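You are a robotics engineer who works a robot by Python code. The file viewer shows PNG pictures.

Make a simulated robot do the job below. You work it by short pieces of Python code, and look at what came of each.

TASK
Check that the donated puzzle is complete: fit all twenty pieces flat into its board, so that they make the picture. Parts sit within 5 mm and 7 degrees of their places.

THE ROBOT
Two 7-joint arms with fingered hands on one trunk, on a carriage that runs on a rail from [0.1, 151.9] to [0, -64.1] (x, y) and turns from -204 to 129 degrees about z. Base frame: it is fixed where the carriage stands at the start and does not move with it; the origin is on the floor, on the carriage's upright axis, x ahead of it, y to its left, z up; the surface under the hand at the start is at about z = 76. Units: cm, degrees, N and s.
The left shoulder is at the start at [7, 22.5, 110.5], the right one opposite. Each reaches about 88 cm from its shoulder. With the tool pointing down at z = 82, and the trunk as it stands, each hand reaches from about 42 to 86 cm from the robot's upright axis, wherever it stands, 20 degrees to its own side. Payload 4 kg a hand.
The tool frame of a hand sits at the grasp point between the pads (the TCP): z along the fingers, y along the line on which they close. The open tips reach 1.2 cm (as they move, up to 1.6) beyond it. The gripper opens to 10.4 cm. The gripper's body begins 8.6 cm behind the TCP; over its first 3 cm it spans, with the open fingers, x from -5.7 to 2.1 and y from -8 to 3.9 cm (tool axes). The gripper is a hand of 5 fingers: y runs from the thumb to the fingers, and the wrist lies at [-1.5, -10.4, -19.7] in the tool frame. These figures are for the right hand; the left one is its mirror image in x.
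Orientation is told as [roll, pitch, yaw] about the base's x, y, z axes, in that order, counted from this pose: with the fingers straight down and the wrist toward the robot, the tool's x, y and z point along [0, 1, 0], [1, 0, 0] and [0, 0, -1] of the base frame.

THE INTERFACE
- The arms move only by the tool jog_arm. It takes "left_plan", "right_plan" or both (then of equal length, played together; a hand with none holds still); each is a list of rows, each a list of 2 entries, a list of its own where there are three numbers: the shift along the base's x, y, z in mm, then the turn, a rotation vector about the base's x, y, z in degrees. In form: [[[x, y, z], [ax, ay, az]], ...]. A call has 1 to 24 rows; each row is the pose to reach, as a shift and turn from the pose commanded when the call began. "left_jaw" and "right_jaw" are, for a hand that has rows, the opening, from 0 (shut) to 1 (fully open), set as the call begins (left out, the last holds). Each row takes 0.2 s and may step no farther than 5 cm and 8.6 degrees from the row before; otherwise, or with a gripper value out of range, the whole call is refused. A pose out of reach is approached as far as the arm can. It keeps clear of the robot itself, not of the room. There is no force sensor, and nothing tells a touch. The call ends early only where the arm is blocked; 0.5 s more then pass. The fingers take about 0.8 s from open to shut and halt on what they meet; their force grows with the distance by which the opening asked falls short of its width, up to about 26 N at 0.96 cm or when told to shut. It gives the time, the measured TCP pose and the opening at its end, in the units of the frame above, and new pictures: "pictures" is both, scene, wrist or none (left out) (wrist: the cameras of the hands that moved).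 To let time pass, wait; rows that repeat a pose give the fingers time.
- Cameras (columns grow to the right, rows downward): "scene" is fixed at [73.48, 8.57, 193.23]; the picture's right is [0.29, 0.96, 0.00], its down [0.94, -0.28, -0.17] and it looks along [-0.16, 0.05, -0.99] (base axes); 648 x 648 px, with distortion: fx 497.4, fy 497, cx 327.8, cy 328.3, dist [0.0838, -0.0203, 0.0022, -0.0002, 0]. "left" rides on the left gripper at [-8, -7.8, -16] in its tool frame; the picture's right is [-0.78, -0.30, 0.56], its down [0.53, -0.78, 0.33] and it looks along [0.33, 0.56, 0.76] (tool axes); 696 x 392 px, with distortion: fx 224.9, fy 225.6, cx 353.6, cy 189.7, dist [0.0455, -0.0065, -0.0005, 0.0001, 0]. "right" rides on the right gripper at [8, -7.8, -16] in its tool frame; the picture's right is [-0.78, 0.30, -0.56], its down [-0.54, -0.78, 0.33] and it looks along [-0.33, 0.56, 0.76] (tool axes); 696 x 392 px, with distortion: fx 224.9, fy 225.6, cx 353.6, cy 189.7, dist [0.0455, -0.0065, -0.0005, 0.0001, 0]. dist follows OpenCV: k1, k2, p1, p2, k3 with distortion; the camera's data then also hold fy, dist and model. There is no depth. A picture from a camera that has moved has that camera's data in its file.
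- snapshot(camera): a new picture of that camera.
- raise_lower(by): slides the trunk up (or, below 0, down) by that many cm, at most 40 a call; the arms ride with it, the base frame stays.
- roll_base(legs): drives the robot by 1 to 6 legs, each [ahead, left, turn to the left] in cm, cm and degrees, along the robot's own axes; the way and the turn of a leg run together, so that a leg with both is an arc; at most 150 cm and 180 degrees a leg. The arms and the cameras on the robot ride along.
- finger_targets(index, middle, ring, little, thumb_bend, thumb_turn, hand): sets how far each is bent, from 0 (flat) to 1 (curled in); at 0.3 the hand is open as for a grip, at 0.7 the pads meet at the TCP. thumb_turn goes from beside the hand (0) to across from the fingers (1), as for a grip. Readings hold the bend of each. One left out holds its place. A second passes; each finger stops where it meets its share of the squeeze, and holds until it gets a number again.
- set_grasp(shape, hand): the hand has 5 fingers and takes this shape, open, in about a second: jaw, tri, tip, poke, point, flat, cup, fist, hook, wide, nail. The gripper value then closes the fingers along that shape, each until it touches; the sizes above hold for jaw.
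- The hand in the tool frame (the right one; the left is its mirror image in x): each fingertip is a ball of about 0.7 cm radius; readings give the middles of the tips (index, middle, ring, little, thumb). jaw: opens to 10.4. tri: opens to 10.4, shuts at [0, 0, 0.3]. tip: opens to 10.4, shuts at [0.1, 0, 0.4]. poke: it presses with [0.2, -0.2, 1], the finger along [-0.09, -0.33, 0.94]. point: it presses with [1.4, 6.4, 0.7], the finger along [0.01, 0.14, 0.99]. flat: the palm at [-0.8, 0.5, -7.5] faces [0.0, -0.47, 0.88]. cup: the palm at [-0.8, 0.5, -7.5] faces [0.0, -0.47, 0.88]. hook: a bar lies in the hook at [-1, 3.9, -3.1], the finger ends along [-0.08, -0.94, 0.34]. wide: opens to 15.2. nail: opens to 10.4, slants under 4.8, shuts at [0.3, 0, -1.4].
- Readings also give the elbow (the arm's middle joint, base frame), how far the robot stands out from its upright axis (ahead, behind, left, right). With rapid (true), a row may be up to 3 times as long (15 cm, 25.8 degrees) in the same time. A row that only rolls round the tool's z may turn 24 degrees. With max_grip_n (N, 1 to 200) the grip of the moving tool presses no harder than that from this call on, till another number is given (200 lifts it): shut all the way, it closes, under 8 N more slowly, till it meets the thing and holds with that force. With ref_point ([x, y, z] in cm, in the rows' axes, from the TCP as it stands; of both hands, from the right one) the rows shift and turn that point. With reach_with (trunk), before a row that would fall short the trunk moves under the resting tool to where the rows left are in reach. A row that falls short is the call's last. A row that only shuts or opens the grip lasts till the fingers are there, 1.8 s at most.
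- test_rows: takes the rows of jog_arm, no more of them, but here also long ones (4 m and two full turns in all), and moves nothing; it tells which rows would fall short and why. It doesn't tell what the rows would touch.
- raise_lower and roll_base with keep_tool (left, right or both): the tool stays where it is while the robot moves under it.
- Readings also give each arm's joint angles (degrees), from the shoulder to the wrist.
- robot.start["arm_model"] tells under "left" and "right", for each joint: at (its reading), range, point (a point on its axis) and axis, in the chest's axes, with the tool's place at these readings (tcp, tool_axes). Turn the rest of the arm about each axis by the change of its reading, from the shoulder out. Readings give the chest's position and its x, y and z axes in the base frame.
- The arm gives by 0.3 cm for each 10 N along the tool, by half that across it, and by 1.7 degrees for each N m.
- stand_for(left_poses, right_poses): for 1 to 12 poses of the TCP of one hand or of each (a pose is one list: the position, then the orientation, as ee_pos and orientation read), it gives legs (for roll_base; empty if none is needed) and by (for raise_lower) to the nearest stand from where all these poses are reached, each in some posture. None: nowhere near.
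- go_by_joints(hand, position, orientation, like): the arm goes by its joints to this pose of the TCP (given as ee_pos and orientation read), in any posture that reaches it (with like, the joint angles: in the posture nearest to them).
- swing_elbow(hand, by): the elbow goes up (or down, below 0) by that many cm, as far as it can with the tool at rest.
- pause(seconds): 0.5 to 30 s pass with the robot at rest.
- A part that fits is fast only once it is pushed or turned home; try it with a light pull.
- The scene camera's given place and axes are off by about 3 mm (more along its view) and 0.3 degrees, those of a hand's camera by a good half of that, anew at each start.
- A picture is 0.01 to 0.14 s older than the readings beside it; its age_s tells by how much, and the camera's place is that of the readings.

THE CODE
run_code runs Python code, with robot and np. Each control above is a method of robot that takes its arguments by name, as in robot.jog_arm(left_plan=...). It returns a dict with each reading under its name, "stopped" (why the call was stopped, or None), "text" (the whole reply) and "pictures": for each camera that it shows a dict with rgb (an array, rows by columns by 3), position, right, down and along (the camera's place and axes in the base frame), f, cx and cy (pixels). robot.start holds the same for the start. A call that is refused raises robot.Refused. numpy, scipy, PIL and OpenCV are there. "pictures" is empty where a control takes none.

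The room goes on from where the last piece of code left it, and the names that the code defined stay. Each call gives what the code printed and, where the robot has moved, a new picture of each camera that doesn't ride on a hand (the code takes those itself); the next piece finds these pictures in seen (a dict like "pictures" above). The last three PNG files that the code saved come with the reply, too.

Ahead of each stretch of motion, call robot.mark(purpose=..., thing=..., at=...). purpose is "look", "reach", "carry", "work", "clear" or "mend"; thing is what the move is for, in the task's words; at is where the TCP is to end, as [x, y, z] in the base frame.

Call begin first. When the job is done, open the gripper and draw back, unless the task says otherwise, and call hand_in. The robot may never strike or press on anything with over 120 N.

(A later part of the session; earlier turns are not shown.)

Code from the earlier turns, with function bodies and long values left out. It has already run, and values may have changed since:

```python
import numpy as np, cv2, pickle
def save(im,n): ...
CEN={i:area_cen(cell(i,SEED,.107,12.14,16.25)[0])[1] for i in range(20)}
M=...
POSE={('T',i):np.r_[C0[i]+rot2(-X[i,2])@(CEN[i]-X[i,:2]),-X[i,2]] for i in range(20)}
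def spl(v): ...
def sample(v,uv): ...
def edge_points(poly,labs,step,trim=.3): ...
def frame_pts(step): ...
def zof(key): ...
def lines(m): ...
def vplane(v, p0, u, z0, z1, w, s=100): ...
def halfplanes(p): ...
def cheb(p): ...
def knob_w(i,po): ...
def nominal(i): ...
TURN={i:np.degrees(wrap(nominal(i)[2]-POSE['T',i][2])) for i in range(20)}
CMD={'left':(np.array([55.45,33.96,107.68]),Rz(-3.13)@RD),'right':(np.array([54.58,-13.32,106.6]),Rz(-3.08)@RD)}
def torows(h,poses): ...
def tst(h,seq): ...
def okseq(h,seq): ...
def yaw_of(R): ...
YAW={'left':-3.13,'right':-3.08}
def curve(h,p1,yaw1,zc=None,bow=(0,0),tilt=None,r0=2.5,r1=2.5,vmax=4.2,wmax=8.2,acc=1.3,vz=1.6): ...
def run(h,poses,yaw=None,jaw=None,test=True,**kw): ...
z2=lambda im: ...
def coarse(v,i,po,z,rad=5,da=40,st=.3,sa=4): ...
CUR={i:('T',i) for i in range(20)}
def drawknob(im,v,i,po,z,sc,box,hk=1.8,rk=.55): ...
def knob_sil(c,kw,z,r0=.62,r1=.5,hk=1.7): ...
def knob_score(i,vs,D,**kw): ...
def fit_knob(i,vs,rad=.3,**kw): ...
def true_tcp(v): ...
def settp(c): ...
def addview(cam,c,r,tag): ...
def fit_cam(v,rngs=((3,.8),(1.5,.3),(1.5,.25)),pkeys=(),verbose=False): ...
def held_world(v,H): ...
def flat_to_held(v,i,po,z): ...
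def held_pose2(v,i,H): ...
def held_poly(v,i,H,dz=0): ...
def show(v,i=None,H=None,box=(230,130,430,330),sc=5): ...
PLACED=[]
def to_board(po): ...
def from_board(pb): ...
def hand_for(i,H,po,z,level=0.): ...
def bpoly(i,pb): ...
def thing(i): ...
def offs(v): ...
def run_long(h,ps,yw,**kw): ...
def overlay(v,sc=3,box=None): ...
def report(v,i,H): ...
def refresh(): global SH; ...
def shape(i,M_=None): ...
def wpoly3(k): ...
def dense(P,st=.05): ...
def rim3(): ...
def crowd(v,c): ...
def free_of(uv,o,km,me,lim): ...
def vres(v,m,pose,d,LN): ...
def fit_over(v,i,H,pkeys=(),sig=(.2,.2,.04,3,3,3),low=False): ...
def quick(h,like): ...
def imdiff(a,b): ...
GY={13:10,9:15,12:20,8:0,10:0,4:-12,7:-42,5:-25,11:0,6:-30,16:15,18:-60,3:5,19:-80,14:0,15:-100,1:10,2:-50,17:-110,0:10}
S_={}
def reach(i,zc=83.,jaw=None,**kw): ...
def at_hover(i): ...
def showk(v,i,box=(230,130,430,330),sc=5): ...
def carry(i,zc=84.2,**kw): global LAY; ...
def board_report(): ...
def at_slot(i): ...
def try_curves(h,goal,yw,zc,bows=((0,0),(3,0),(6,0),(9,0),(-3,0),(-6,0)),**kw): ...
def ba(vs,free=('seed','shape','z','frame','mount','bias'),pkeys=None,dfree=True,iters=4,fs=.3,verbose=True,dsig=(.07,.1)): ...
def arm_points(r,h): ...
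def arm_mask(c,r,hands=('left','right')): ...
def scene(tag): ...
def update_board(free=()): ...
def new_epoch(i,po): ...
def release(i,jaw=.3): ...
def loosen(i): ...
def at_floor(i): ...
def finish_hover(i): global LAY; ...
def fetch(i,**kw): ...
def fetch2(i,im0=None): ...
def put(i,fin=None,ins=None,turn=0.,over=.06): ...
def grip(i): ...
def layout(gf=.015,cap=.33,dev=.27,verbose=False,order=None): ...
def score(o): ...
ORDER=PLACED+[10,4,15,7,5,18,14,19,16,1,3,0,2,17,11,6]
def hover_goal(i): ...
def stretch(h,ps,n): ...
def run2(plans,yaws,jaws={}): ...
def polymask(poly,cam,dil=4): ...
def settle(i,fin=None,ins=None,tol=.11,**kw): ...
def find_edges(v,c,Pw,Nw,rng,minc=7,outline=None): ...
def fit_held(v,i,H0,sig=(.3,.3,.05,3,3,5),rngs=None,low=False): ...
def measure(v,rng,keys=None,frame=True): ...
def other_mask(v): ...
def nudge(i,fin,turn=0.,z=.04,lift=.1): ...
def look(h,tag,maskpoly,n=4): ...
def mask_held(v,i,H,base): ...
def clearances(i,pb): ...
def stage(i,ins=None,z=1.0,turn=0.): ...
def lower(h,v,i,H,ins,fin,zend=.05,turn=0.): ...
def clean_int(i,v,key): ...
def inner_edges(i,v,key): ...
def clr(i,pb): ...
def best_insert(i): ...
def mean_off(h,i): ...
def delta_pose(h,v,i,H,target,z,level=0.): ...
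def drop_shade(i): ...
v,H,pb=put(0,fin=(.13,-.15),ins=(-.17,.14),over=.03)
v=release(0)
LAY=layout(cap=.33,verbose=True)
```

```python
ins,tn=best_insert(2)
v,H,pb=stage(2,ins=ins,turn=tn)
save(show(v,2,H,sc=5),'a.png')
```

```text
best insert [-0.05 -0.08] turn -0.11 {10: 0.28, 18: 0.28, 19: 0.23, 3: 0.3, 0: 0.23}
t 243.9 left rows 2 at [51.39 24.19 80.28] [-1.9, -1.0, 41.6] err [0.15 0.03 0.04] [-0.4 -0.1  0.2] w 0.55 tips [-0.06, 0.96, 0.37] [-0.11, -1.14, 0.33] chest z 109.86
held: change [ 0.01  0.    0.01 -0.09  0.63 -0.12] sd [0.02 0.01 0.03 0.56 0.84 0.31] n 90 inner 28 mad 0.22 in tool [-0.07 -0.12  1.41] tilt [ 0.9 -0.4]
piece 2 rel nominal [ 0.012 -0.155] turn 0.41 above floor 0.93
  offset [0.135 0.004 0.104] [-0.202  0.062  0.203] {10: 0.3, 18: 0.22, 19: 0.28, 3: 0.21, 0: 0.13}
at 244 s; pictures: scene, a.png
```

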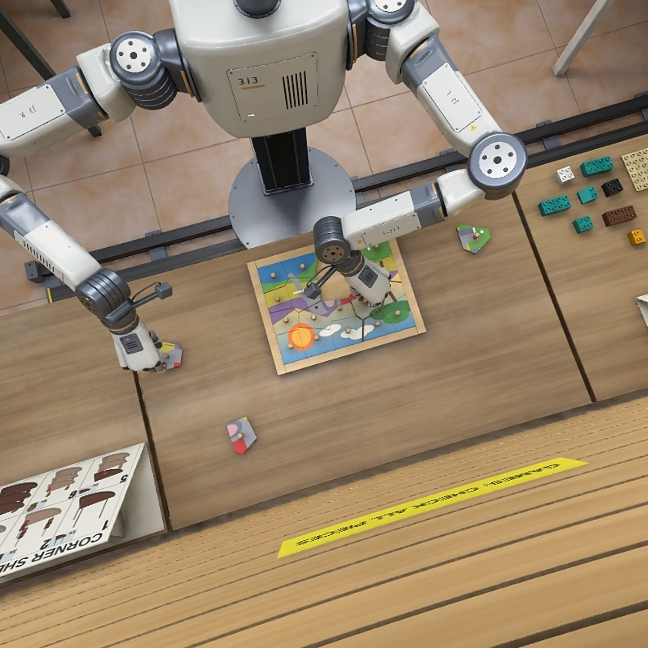

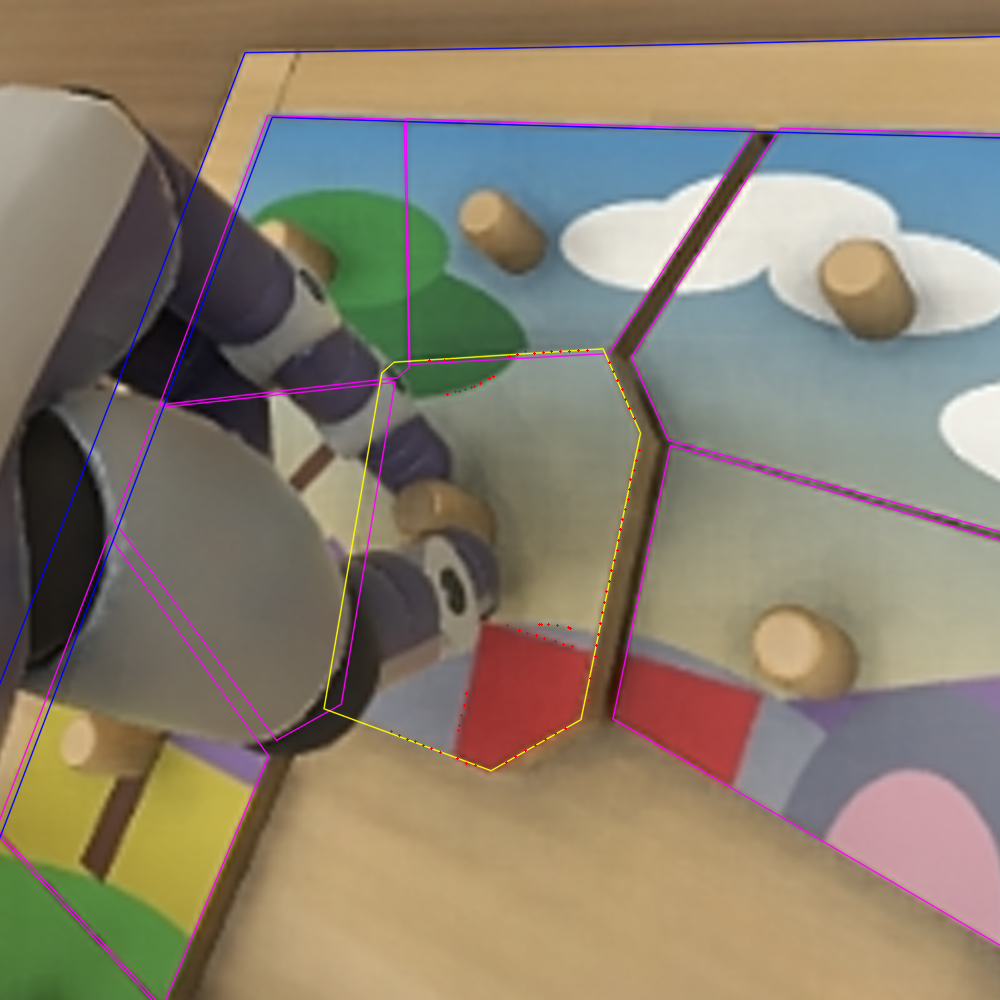

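```python
print(clearances(2,np.r_[CEN[2]+LAY[2][0],0]))
v,H,pb=put(2,fin=LAY[2][0],ins=ins,over=.03); print(clearances(2,pb))
save(np.hstack([show(v,box=(230,130,430,330),sc=4),show(v,2,H,sc=4)]),'a.png')
```

```text
{10: 0.04, 18: 0.04, 19: 0.13, 3: 0.27, 0: 0.35}
t 245.2 left rows 6 at [51.51 24.42 79.5 ] [-2.2, -1.3, 41.1] err [0.07 0.06 0.17] [-0.1  0.1 -0.1] w 0.66 tips [-0.06, 0.96, 0.37] [-0.09, -1.34, 0.28] chest z 110.0
held: change [ 0.04 -0.03 -0.01  0.73 -0.14  0.62] sd [0.02 0.02 0.03 0.55 0.88 0.33] n 75 inner 27 mad 0.12 in tool [-0.04 -0.15  1.4 ] tilt [0.8 0.3]
piece 2 rel nominal [0.145 0.106] turn -0.75 above floor 0.10
  if it kept its pose in the hand: piece 2 rel nominal [0.197 0.101] turn -0.10 above floor 0.09
  offset [0.114 0.065 0.175] [-0.092  0.168 -0.096] cam sd [0.013 0.015 0.011]
board: 13(0.10,-0.02,0.4) 9(0.09,-0.06,-0.4) 12(-0.06,-0.01,0.3) 8(-0.09,-0.16,0.1) 10(0.07,0.03,0.1) 4(-0.05,0.05,0.1) 15(0.02,-0.06,-0.1) 7(-0.07,0.13,-0.0) 5(-0.03,-0.15,-0.4) 18(0.09,0.15,-0.2) 14(-0.11,0.07,-0.1) 19(0.10,0.05,-0.1) 16(0.07,-0.12,0.1) 1(0.05,-0.12,-0.7) 3(0.09,-0.19,-0.2) 0(0.10,-0.19,-0.5)
{10: 0.02, 18: 0.06, 19: 0.04, 3: 0.3, 0: 0.41}
at 245 s; pictures: scene, a.png
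```

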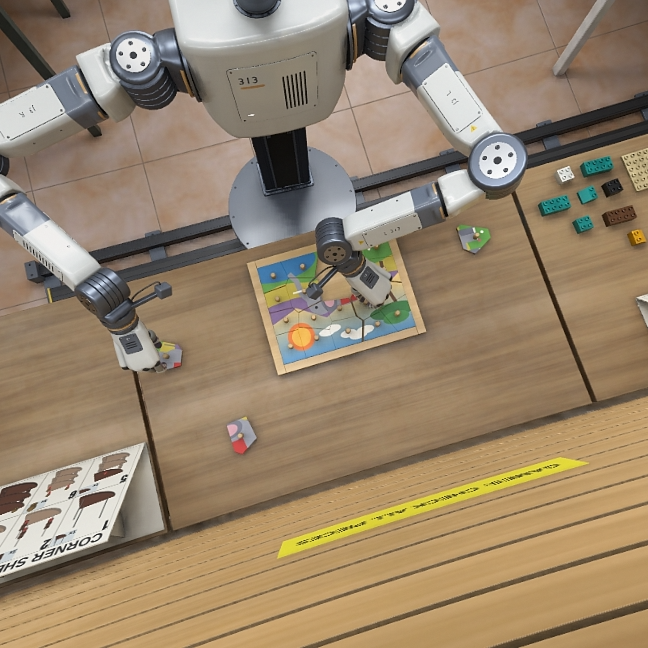

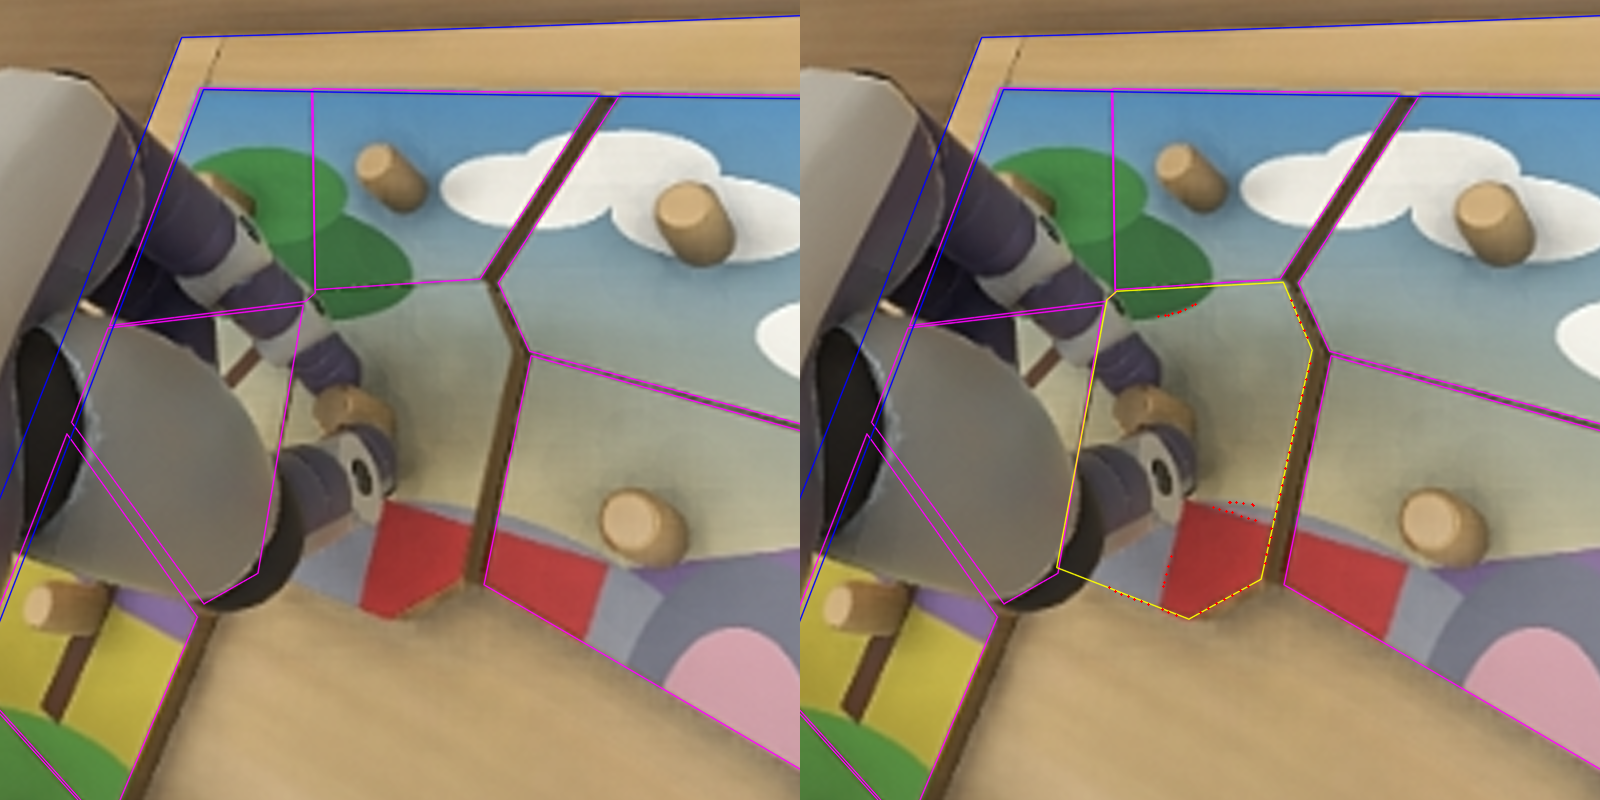

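```python
v=release(2)
save(show(v,box=(230,130,430,330),sc=5),'b.png')
LAY=layout(cap=.33,verbose=True); print(thing(17),GY[17],TURN[17],GY[11],TURN[11],GY[6],TURN[6])
```

```text
t 246.7 left rows 1 at [51.54 24.44 79.49] [-2.2, -1.3, 41.1] err [0.1  0.08 0.16] [-0.1  0.1 -0.1] w 3.38 tips [-0.14, 2.24, 0.45] [0.0, -2.4, 0.3] chest z 110.0
board: 13(0.10,-0.02,0.4) 9(0.09,-0.06,-0.4) 12(-0.06,-0.01,0.3) 8(-0.09,-0.16,0.1) 10(0.07,0.04,0.1) 4(-0.05,0.05,0.1) 15(0.02,-0.06,-0.1) 7(-0.07,0.12,0.1) 5(-0.03,-0.16,-0.4) 18(0.10,0.15,-0.2) 14(-0.11,0.07,-0.1) 19(0.10,0.06,-0.1) 16(0.07,-0.12,0.1) 1(0.05,-0.11,-0.6) 3(0.09,-0.19,-0.2) 0(0.10,-0.19,-0.5) 2(0.15,0.11,-1.2)
17 final [-0.06 -0.1 ] insert [0.16 0.1 ] room 0.23
11 final [-0.04  0.15] insert [ 0.03 -0.05] room 0.20
6 final [-0. -0.] insert [0.02 0.09] room 0.18
puzzle piece (front legs) -105 92.02302362220692 0 -68.55287000486072 -30 78.72604875416583
at 247 s; pictures: scene, b.png
```

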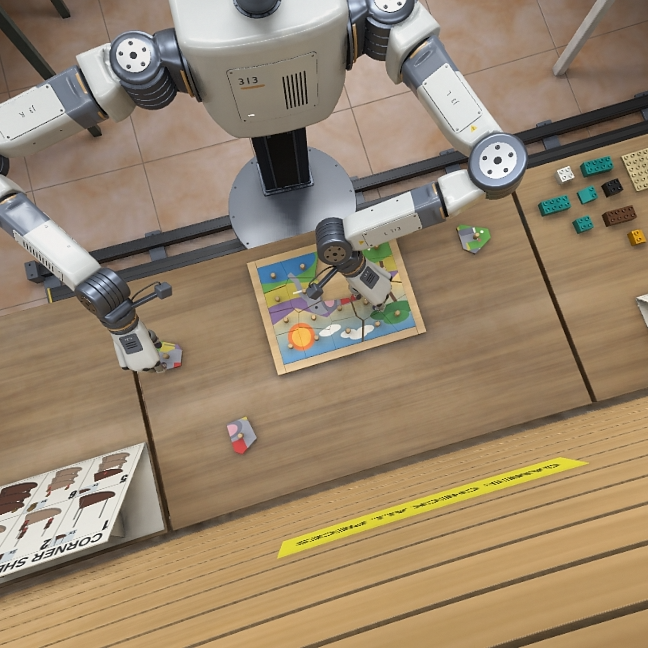

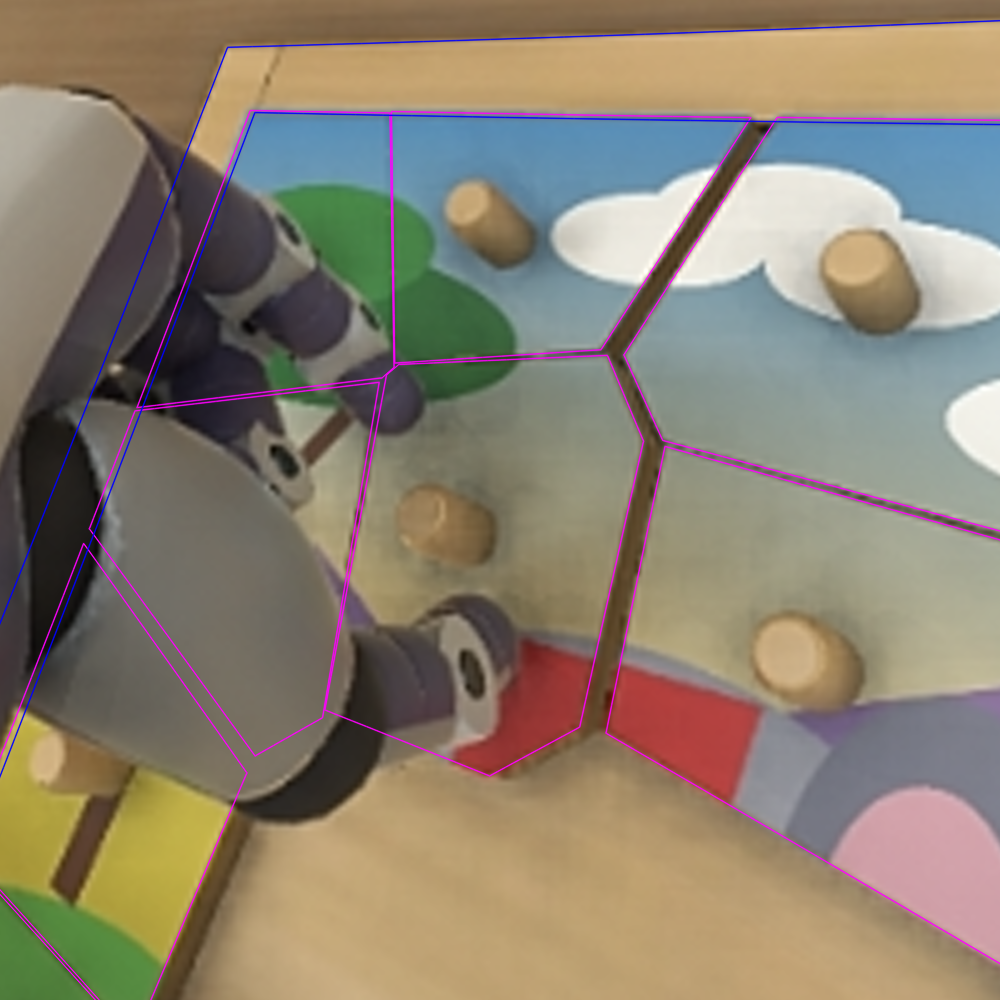

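```python
fetch(17)
```

```text
t 252.0 left rows 23 at [43.24 54.28 81.77] [0.2, 0.2, -104.9] err [-0.03  0.13  0.12] [ 0.1 -0.2  0.1] w 3.38 tips [-0.14, 2.24, 0.45] [0.0, -2.4, 0.3] chest z 110.04
match 0.113 shift 0.00 turn 0
pose refined by [-0.021  0.059  0.009] offset [0.1   0.207 0.049] [-0.017 -0.191 -0.002]
knob [-0.03  0.05] inner pts 120
board: 13(0.11,-0.03,0.4) 9(0.10,-0.06,-0.4) 12(-0.05,-0.01,0.3) 8(-0.06,-0.14,0.1) 10(0.06,0.02,0.1) 4(-0.05,0.04,0.1) 15(0.03,-0.06,-0.1) 7(-0.06,0.12,0.1) 5(-0.03,-0.15,-0.5) 18(0.09,0.15,-0.2) 14(-0.11,0.08,-0.1) 19(0.09,0.07,-0.2) 16(0.07,-0.12,0.1) 1(0.05,-0.12,-0.6) 3(0.09,-0.19,-0.1) 0(0.10,-0.19,-0.5) 2(0.15,0.10,-1.1)
t 253.0 left rows 4 at [43.25 54.22 78.58] [0.2, 0.3, -104.9] err [-0.01  0.08  0.13] [ 0.2 -0.3  0.1] w 3.38 tips [-0.14, 2.24, 0.45] [0.0, -2.4, 0.3] chest z 110.04
knob in tool [-0.13 -0.12  1.51]
t 254.9 left rows 1 at [43.24 54.22 78.6 ] [0.2, 0.3, -104.8] err [-0.02  0.08  0.15] [ 0.2 -0.3  0.2] w 0.96 tips [-0.11, 0.83, 0.39] [-0.04, -1.38, 0.2] chest z 110.04
held: change [-0.04 -0.   -0.02  0.41  0.22  2.96] sd [0.01 0.02 0.03 0.54 0.78 0.26] n 126 inner 70 mad 0.12 in tool [-0.17 -0.15  1.49] tilt [-0.3 -0.3]
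plan (array([-0.061, -0.096]), array([0.153, 0.103]), np.float64(0.22966903587385007)) least room later 0.18
t 259.4 left rows 20 at [40.1  18.86 80.9 ] [-0.2, 0.1, -10.1] err [0.1  0.06 0.15] [-0.2  0.1 -0. ] w 0.96 tips [-0.11, 0.83, 0.39] [-0.01, -1.44, 0.15] chest z 110.15
held: change [-0.03 -0.04 -0.01  0.37  0.31 -1.84] sd [0.02 0.02 0.04 0.49 1.06 0.26] n 126 inner 70 mad 0.11 in tool [-0.2  -0.19  1.47] tilt [ 0.7 -0.3]
cam sd [0.004 0.007 0.007 0.034 0.029 0.019] offset [0.118 0.11  0.099] [-0.079  0.097 -0.027]
piece 17 rel nominal [0.154 0.029] turn 1.81 above floor 1.37
board: 13(0.11,-0.02,0.3) 9(0.10,-0.06,-0.4) 12(-0.05,-0.01,0.3) 8(-0.06,-0.14,-0.0) 10(0.06,0.02,0.1) 4(-0.05,0.03,0.1) 15(0.04,-0.06,-0.1) 7(-0.06,0.12,0.0) 5(-0.03,-0.15,-0.5) 18(0.09,0.15,-0.2) 14(-0.12,0.07,-0.1) 19(0.07,0.07,-0.2) 16(0.07,-0.12,0.1) 1(0.05,-0.12,-0.6) 3(0.09,-0.20,-0.1) 0(0.10,-0.20,-0.5) 2(0.15,0.09,-1.1)
held: change [-0.   -0.   -0.01  0.06  0.02 -0.03] sd [0.01 0.02 0.03 0.44 0.89 0.25] n 126 inner 70 mad 0.11 in tool [-0.21 -0.19  1.47] tilt [ 0.8 -0.4]
piece 17 rel nominal [0.152 0.028] turn 1.84 above floor 1.38
plan: final [-0.06 -0.09] insert [0.15 0.1 ] room 0.23 | later {17: 0.23, 11: 0.2, 6: 0.18}
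at 259 s; pictures: scene, a.png
```

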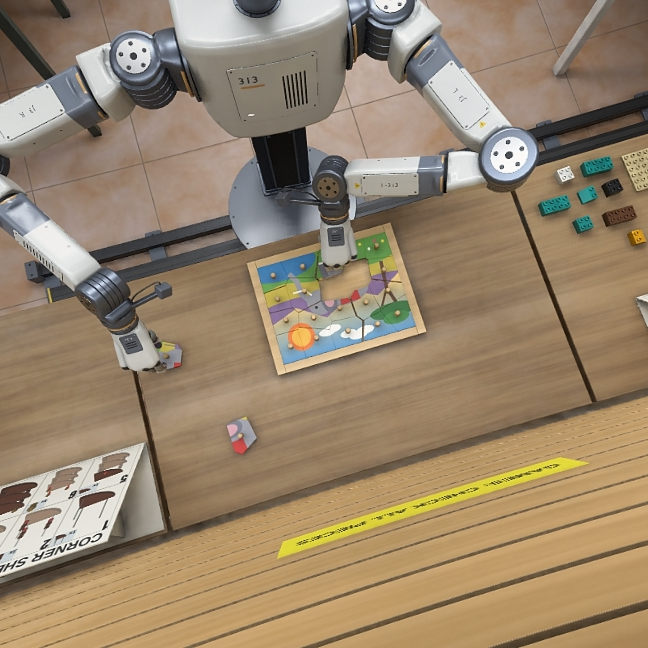

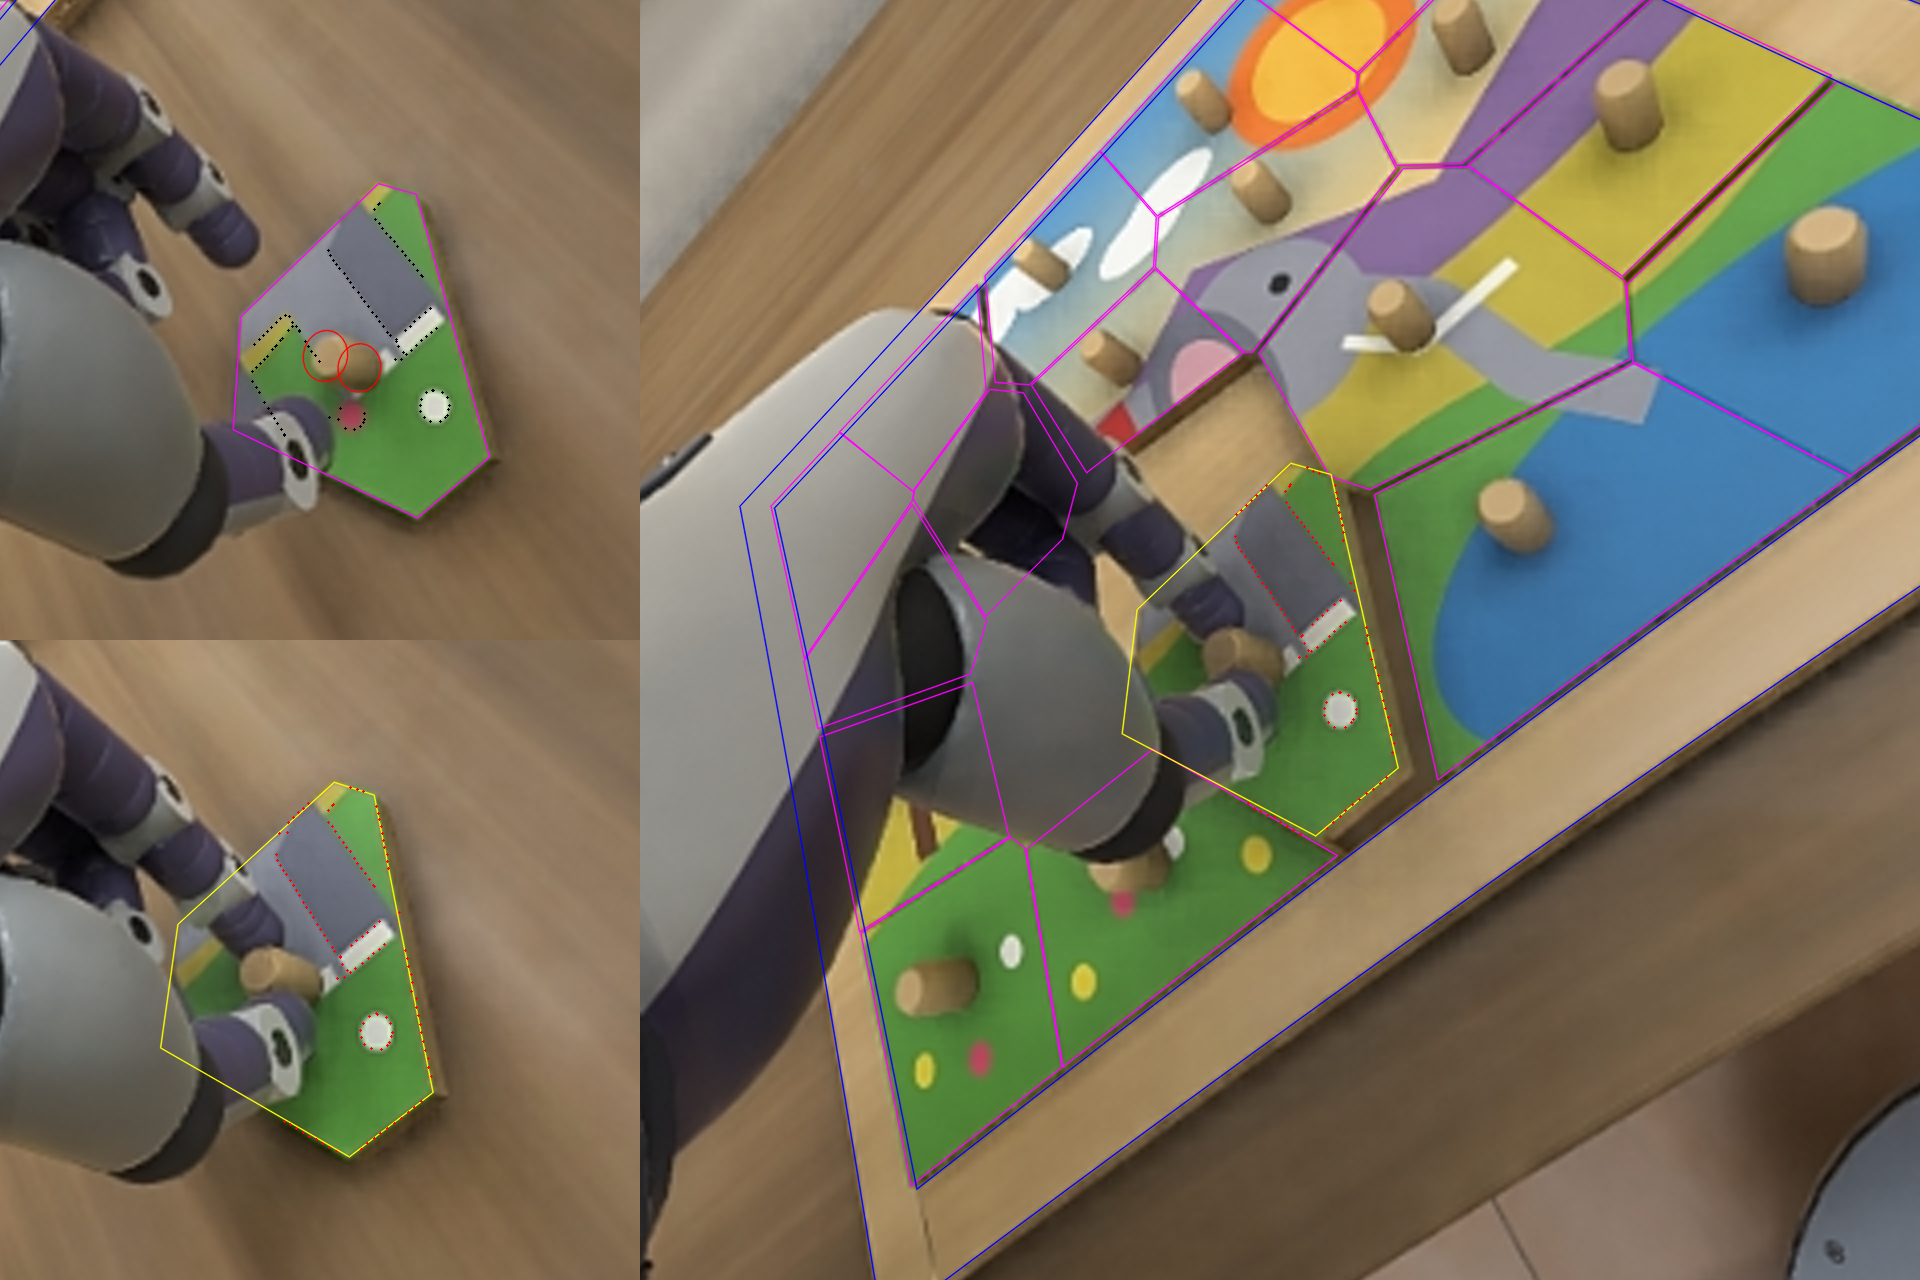

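```python
ins,tn=best_insert(17)
print(clearances(17,np.r_[CEN[17]+LAY[17][0],0]))
assert min(clearances(17,np.r_[CEN[17]+ins,0]).values())>.2
v,H,pb=put(17,fin=LAY[17][0],ins=ins,over=.03); print(clearances(17,pb))
save(np.hstack([show(v,box=(230,130,430,330),sc=4),show(v,17,H,sc=4)]),'a.png')
```

```text
best insert [5.33 3.11] turn 0.00 {7: 0.72, 0: 0.28, 2: -0.65}
{'near': 0.02, 8: 0.16, 7: 0.3, 5: 0.18}
Traceback (most recent call last):
  File "code87", line 3, in <module>
    assert min(clearances(17,np.r_[CEN[17]+ins,0]).values())>.2
           ^^^^^^^^^^^^^^^^^^^^^^^^^^^^^^^^^^^^^^^^^^^^^^^^^^^^
AssertionError
at 259 s; pictures: none, as the robot has not moved
```

```python
ins=LAY[17][1]+[.03,.01]; cl=clearances(17,np.r_[CEN[17]+ins,0]); print(ins,cl)
assert min(cl.values())>.2
v,H,pb=put(17,fin=LAY[17][0],ins=ins,over=.03); print(clearances(17,pb))
save(np.hstack([show(v,box=(230,130,430,330),sc=4),show(v,17,H,sc=4)]),'a.png')
```

```text
[0.18  0.106] {'near': 0.26, 8: 0.44, 7: 0.26, 5: 0.24}
t 261.1 left rows 7 at [39.86 18.68 79.55] [-0.2, -0.8, -11.9] err [0.1  0.02 0.13] [-0.1 -0.2  0. ] w 0.8 tips [-0.07, 0.81, 0.41] [-0.01, -1.44, 0.15] chest z 110.16
held: change [ 0.02  0.01 -0.02  0.3   0.16 -2.47] sd [0.02 0.02 0.03 0.45 1.09 0.3 ] n 86 inner 70 mad 0.11 in tool [-0.19 -0.18  1.45] tilt [ 0.2 -0.3]
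piece 17 rel nominal [-0.017 -0.154] turn 2.47 above floor 0.08
  if it kept its pose in the hand: piece 17 rel nominal [-0.034 -0.185] turn 0.01 above floor 0.06
  offset [0.163 0.037 0.108] [-0.054 -0.216 -0.022] cam sd [0.005 0.017 0.01 ]
board: 13(0.10,-0.02,0.4) 9(0.10,-0.06,-0.4) 12(-0.05,-0.00,0.3) 8(-0.06,-0.14,-0.0) 10(0.06,0.02,0.1) 4(-0.04,0.02,0.1) 15(0.05,-0.06,-0.1) 7(-0.05,0.12,-0.3) 5(-0.02,-0.15,-0.6) 18(0.09,0.15,-0.2) 14(-0.11,0.07,-0.1) 19(0.07,0.07,-0.2) 16(0.07,-0.12,0.1) 1(0.06,-0.12,-0.7) 3(0.09,-0.19,-0.1) 0(0.10,-0.20,-0.5) 2(0.15,0.09,-1.1)
{'near': 0.02, 8: -0.0, 7: 0.25, 5: 0.12}
at 261 s; pictures: scene, a.png
```

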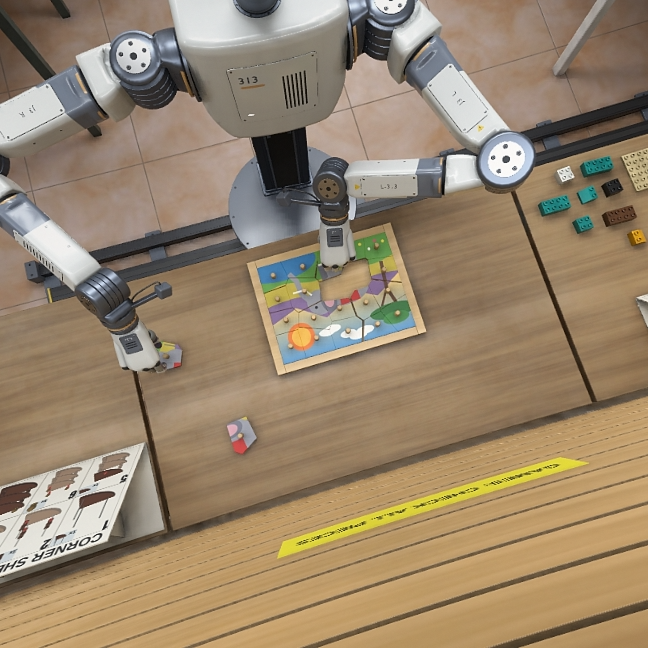

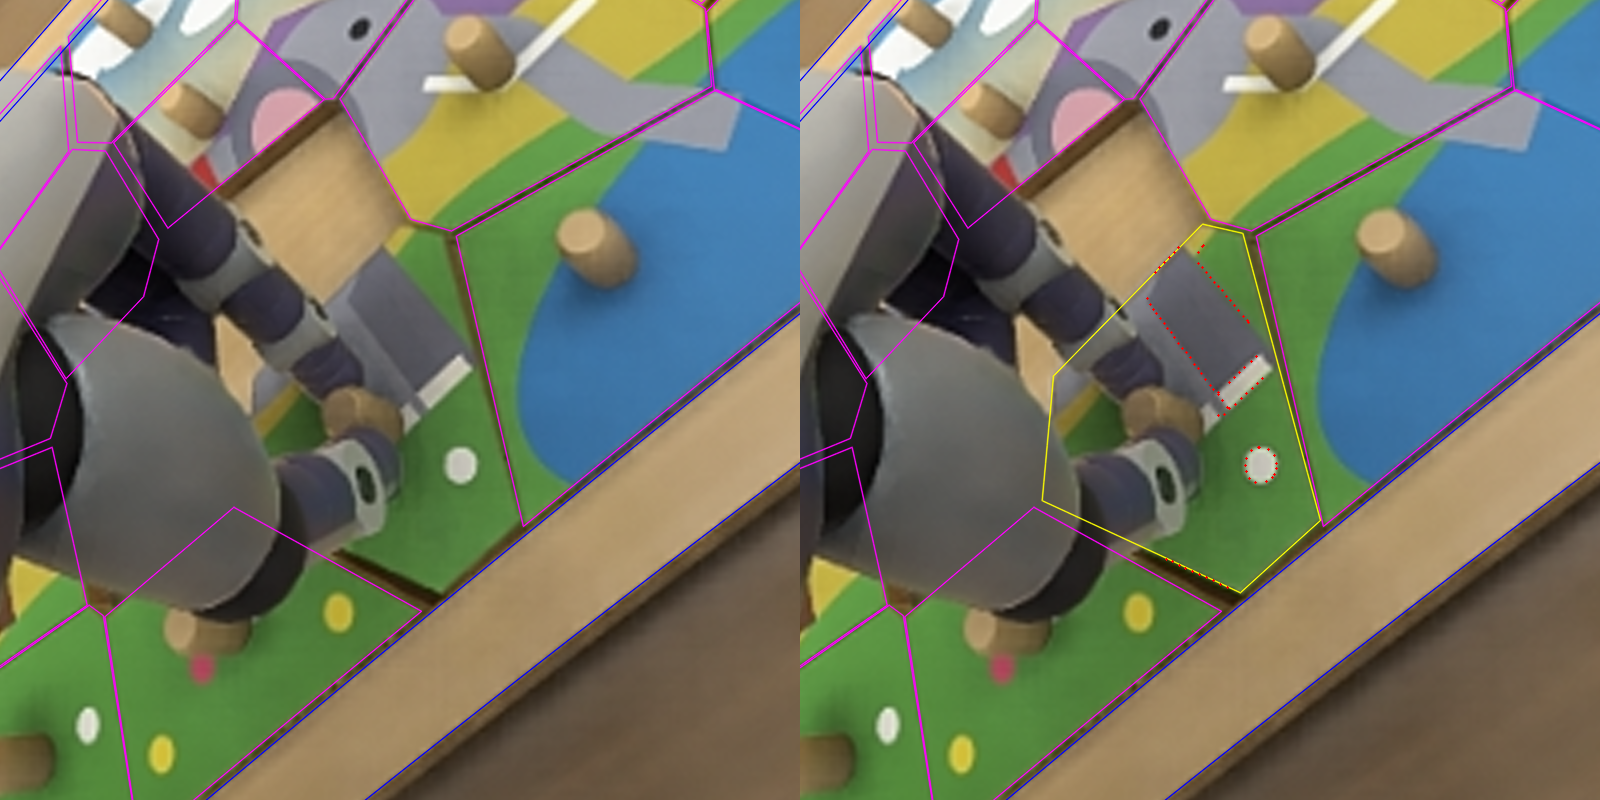

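```python
def room_if(i,pbb):
    old=CUR[i]; key=('tmp',i,0); POSE[key]=from_board(pbb); CUR[i]=key; PLACED.append(i)
    try:
        L=layout(cap=.33); return {k:(l[0].round(2),l[1].round(2),round(float(l[2]),3)) for k,l in L.items()}
    finally:
        PLACED.remove(i); CUR[i]=old; del POSE[key]
print(room_if(17,pb))
for d,t in(((-.06,-.12),0),((-.06,-.2),0),((-.04,-.16),1),((-.05,-.2),-.7)):
    q=np.r_[CEN[17]+d,np.radians(t)]; print(d,t,clearances(17,q),room_if(17,q))
```

```text
{11: (array([-0.01,  0.07]), array([ 0.05, -0.03]), 0.186), 6: (array([0.04, 0.03]), array([0.12, 0.12]), 0.095)}
(-0.06, -0.12) 0 {'near': 0.02, 8: 0.14, 7: 0.31, 5: 0.17} {11: (array([-0.01,  0.14]), array([ 0.05, -0.04]), 0.188), 6: (array([-0., -0.]), array([0.02, 0.07]), 0.183)}
(-0.06, -0.2) 0 {'near': 0.02, 8: 0.07, 7: 0.38, 5: 0.1} {11: (array([-0.01,  0.14]), array([ 0.05, -0.04]), 0.188), 6: (array([-0., -0.]), array([0.02, 0.07]), 0.183)}
(-0.04, -0.16) 1 {'near': 0.02, 8: 0.06, 7: 0.31, 5: 0.12} {11: (array([-0.02,  0.12]), array([ 0.05, -0.04]), 0.188), 6: (array([-0., -0.]), array([0.06, 0.11]), 0.147)}
(-0.05, -0.2) -0.7 {'near': 0.01, 8: 0.03, 7: 0.38, 5: 0.09} {11: (array([-0.01,  0.14]), array([ 0.05, -0.04]), 0.188), 6: (array([-0., -0.]), array([0.04, 0.09]), 0.167)}
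at 261 s; pictures: none, as the robot has not moved
```

```python
v,H,pb=nudge(17,np.array([-.05,-.13]),turn=-.1,z=.07,lift=0); print(clearances(17,pb), room_if(17,pb))
save(np.hstack([show(v,box=(230,130,430,330),sc=4),show(v,17,H,sc=4)]),'a.png')
```

```text
t 261.6 left rows 1 at [39.86 18.7  79.52] [0.0, -0.8, -14.5] err [0.1  0.05 0.1 ] [ 0.1 -0.3  0. ] w 0.8 tips [-0.07, 0.81, 0.41] [-0.16, -1.43, 0.24] chest z 110.15
held: change [-0.05  0.   -0.02 -0.33 -0.13 -2.07] sd [0.02 0.02 0.03 0.43 1.09 0.29] n 85 inner 68 mad 0.08 in tool [-0.23 -0.18  1.43] tilt [-0.1 -0.1]
piece 17 rel nominal [-0.032 -0.155] turn 2.33 above floor 0.06
  if it kept its pose in the hand: piece 17 rel nominal [-0.024 -0.119] turn 0.25 above floor 0.05
  offset [0.166 0.083 0.081] [-0.028 -0.207  0.329] cam sd [0.005 0.018 0.01 ]
board: 13(0.11,-0.02,0.4) 9(0.10,-0.07,-0.4) 12(-0.05,-0.00,0.3) 8(-0.06,-0.13,0.0) 10(0.06,0.02,0.1) 4(-0.04,0.02,0.1) 15(0.05,-0.06,-0.1) 7(-0.05,0.12,-0.2) 5(-0.02,-0.15,-0.5) 18(0.09,0.15,-0.2) 14(-0.11,0.07,-0.1) 19(0.07,0.07,-0.2) 16(0.07,-0.13,0.1) 1(0.05,-0.12,-0.6) 3(0.09,-0.20,-0.1) 0(0.10,-0.20,-0.5) 2(0.15,0.09,-1.1)
{'near': 0.01, 8: -0.01, 7: 0.25, 5: 0.12} {11: (array([-0.02,  0.08]), array([ 0.04, -0.04]), 0.191), 6: (array([0.01, 0.01]), array([0.11, 0.12]), 0.106)}
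at 262 s; pictures: scene, a.png
```

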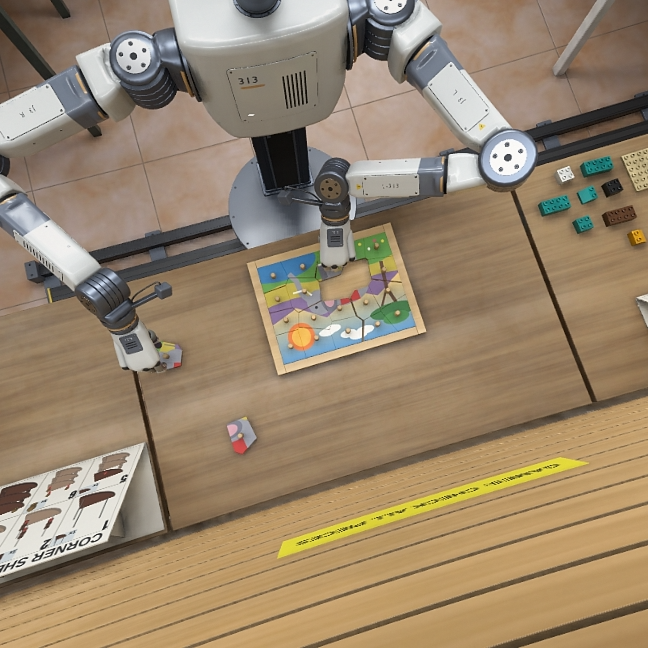

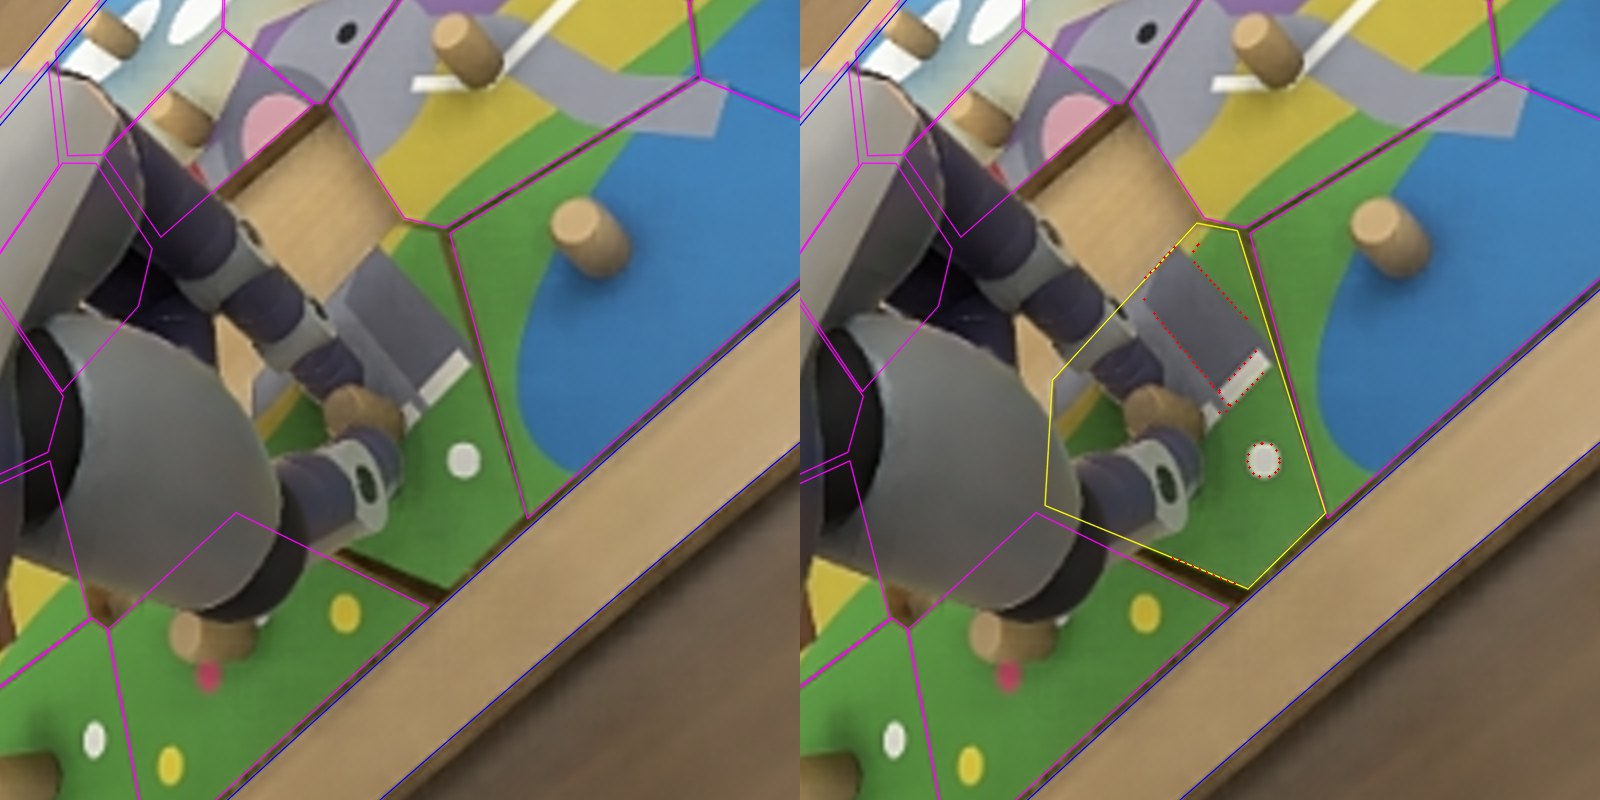

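```python
h='left'; i=17
robot.mark(purpose='mend',thing=thing(17),at=CMD[h][0].round(1).tolist())
zb=M['z'][2]
seq=[((.04,-.14),2.0,.25),((.02,-.17),-.2,.25),((-.01,-.21),-.2,.07)]
ps=[delta_pose(h,S_['v'],i,S_['H'],np.r_[CEN[i]+d,np.radians(t)],zb+z) for d,t,z in seq]
for p in ps: print((p[0]-CMD[h][0]).round(2),round(p[2],2))
run(h,[p[:2] for p in ps],YAW[h]+ps[-1][2],test=False); v,H,pb=at_floor(i)
print(clearances(17,pb), room_if(17,pb))
save(np.hstack([show(v,box=(230,130,430,330),sc=4),show(v,17,H,sc=4)]),'a.png')
```

```text
[0.09 0.02 0.17] -0.09
[ 0.08 -0.01  0.17] -2.29
[ 0.05 -0.05 -0.01] -2.29
t 262.4 left rows 3 at [39.9  18.64 79.51] [-0.2, -0.8, -16.9] err [0.09 0.03 0.1 ] [-0.1 -0.2 -0.1] w 0.84 tips [-0.07, 0.81, 0.41] [-0.16, -1.43, 0.24] chest z 110.15
held: change [-0.02 -0.04 -0.01  0.03  0.11 -0.98] sd [0.02 0.02 0.03 0.43 1.12 0.29] n 84 inner 66 mad 0.10 in tool [-0.25 -0.22  1.42] tilt [-0.1 -0.2]
piece 17 rel nominal [-0.048 -0.224] turn 0.59 above floor 0.07
  if it kept its pose in the hand: piece 17 rel nominal [-0.007 -0.22 ] turn -0.38 above floor 0.06
  offset [0.153 0.069 0.082] [-0.094 -0.23  -0.089] cam sd [0.006 0.019 0.01 ]
board: 13(0.10,-0.02,0.4) 9(0.10,-0.07,-0.4) 12(-0.05,-0.00,0.3) 8(-0.06,-0.14,0.1) 10(0.06,0.02,0.1) 4(-0.04,0.02,0.1) 15(0.05,-0.06,-0.1) 7(-0.05,0.12,-0.1) 5(-0.02,-0.15,-0.5) 18(0.09,0.15,-0.2) 14(-0.10,0.07,-0.0) 19(0.07,0.07,-0.2) 16(0.07,-0.13,0.1) 1(0.06,-0.12,-0.7) 3(0.09,-0.21,-0.1) 0(0.11,-0.19,-0.6) 2(0.15,0.09,-1.1)
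{'near': 0.02, 8: 0.02, 7: 0.38, 5: 0.07} {11: (array([-0.01,  0.14]), array([ 0.04, -0.04]), 0.191), 6: (array([-0., -0.]), array([0.05, 0.1 ]), 0.162)}
at 262 s; pictures: scene, a.png
```

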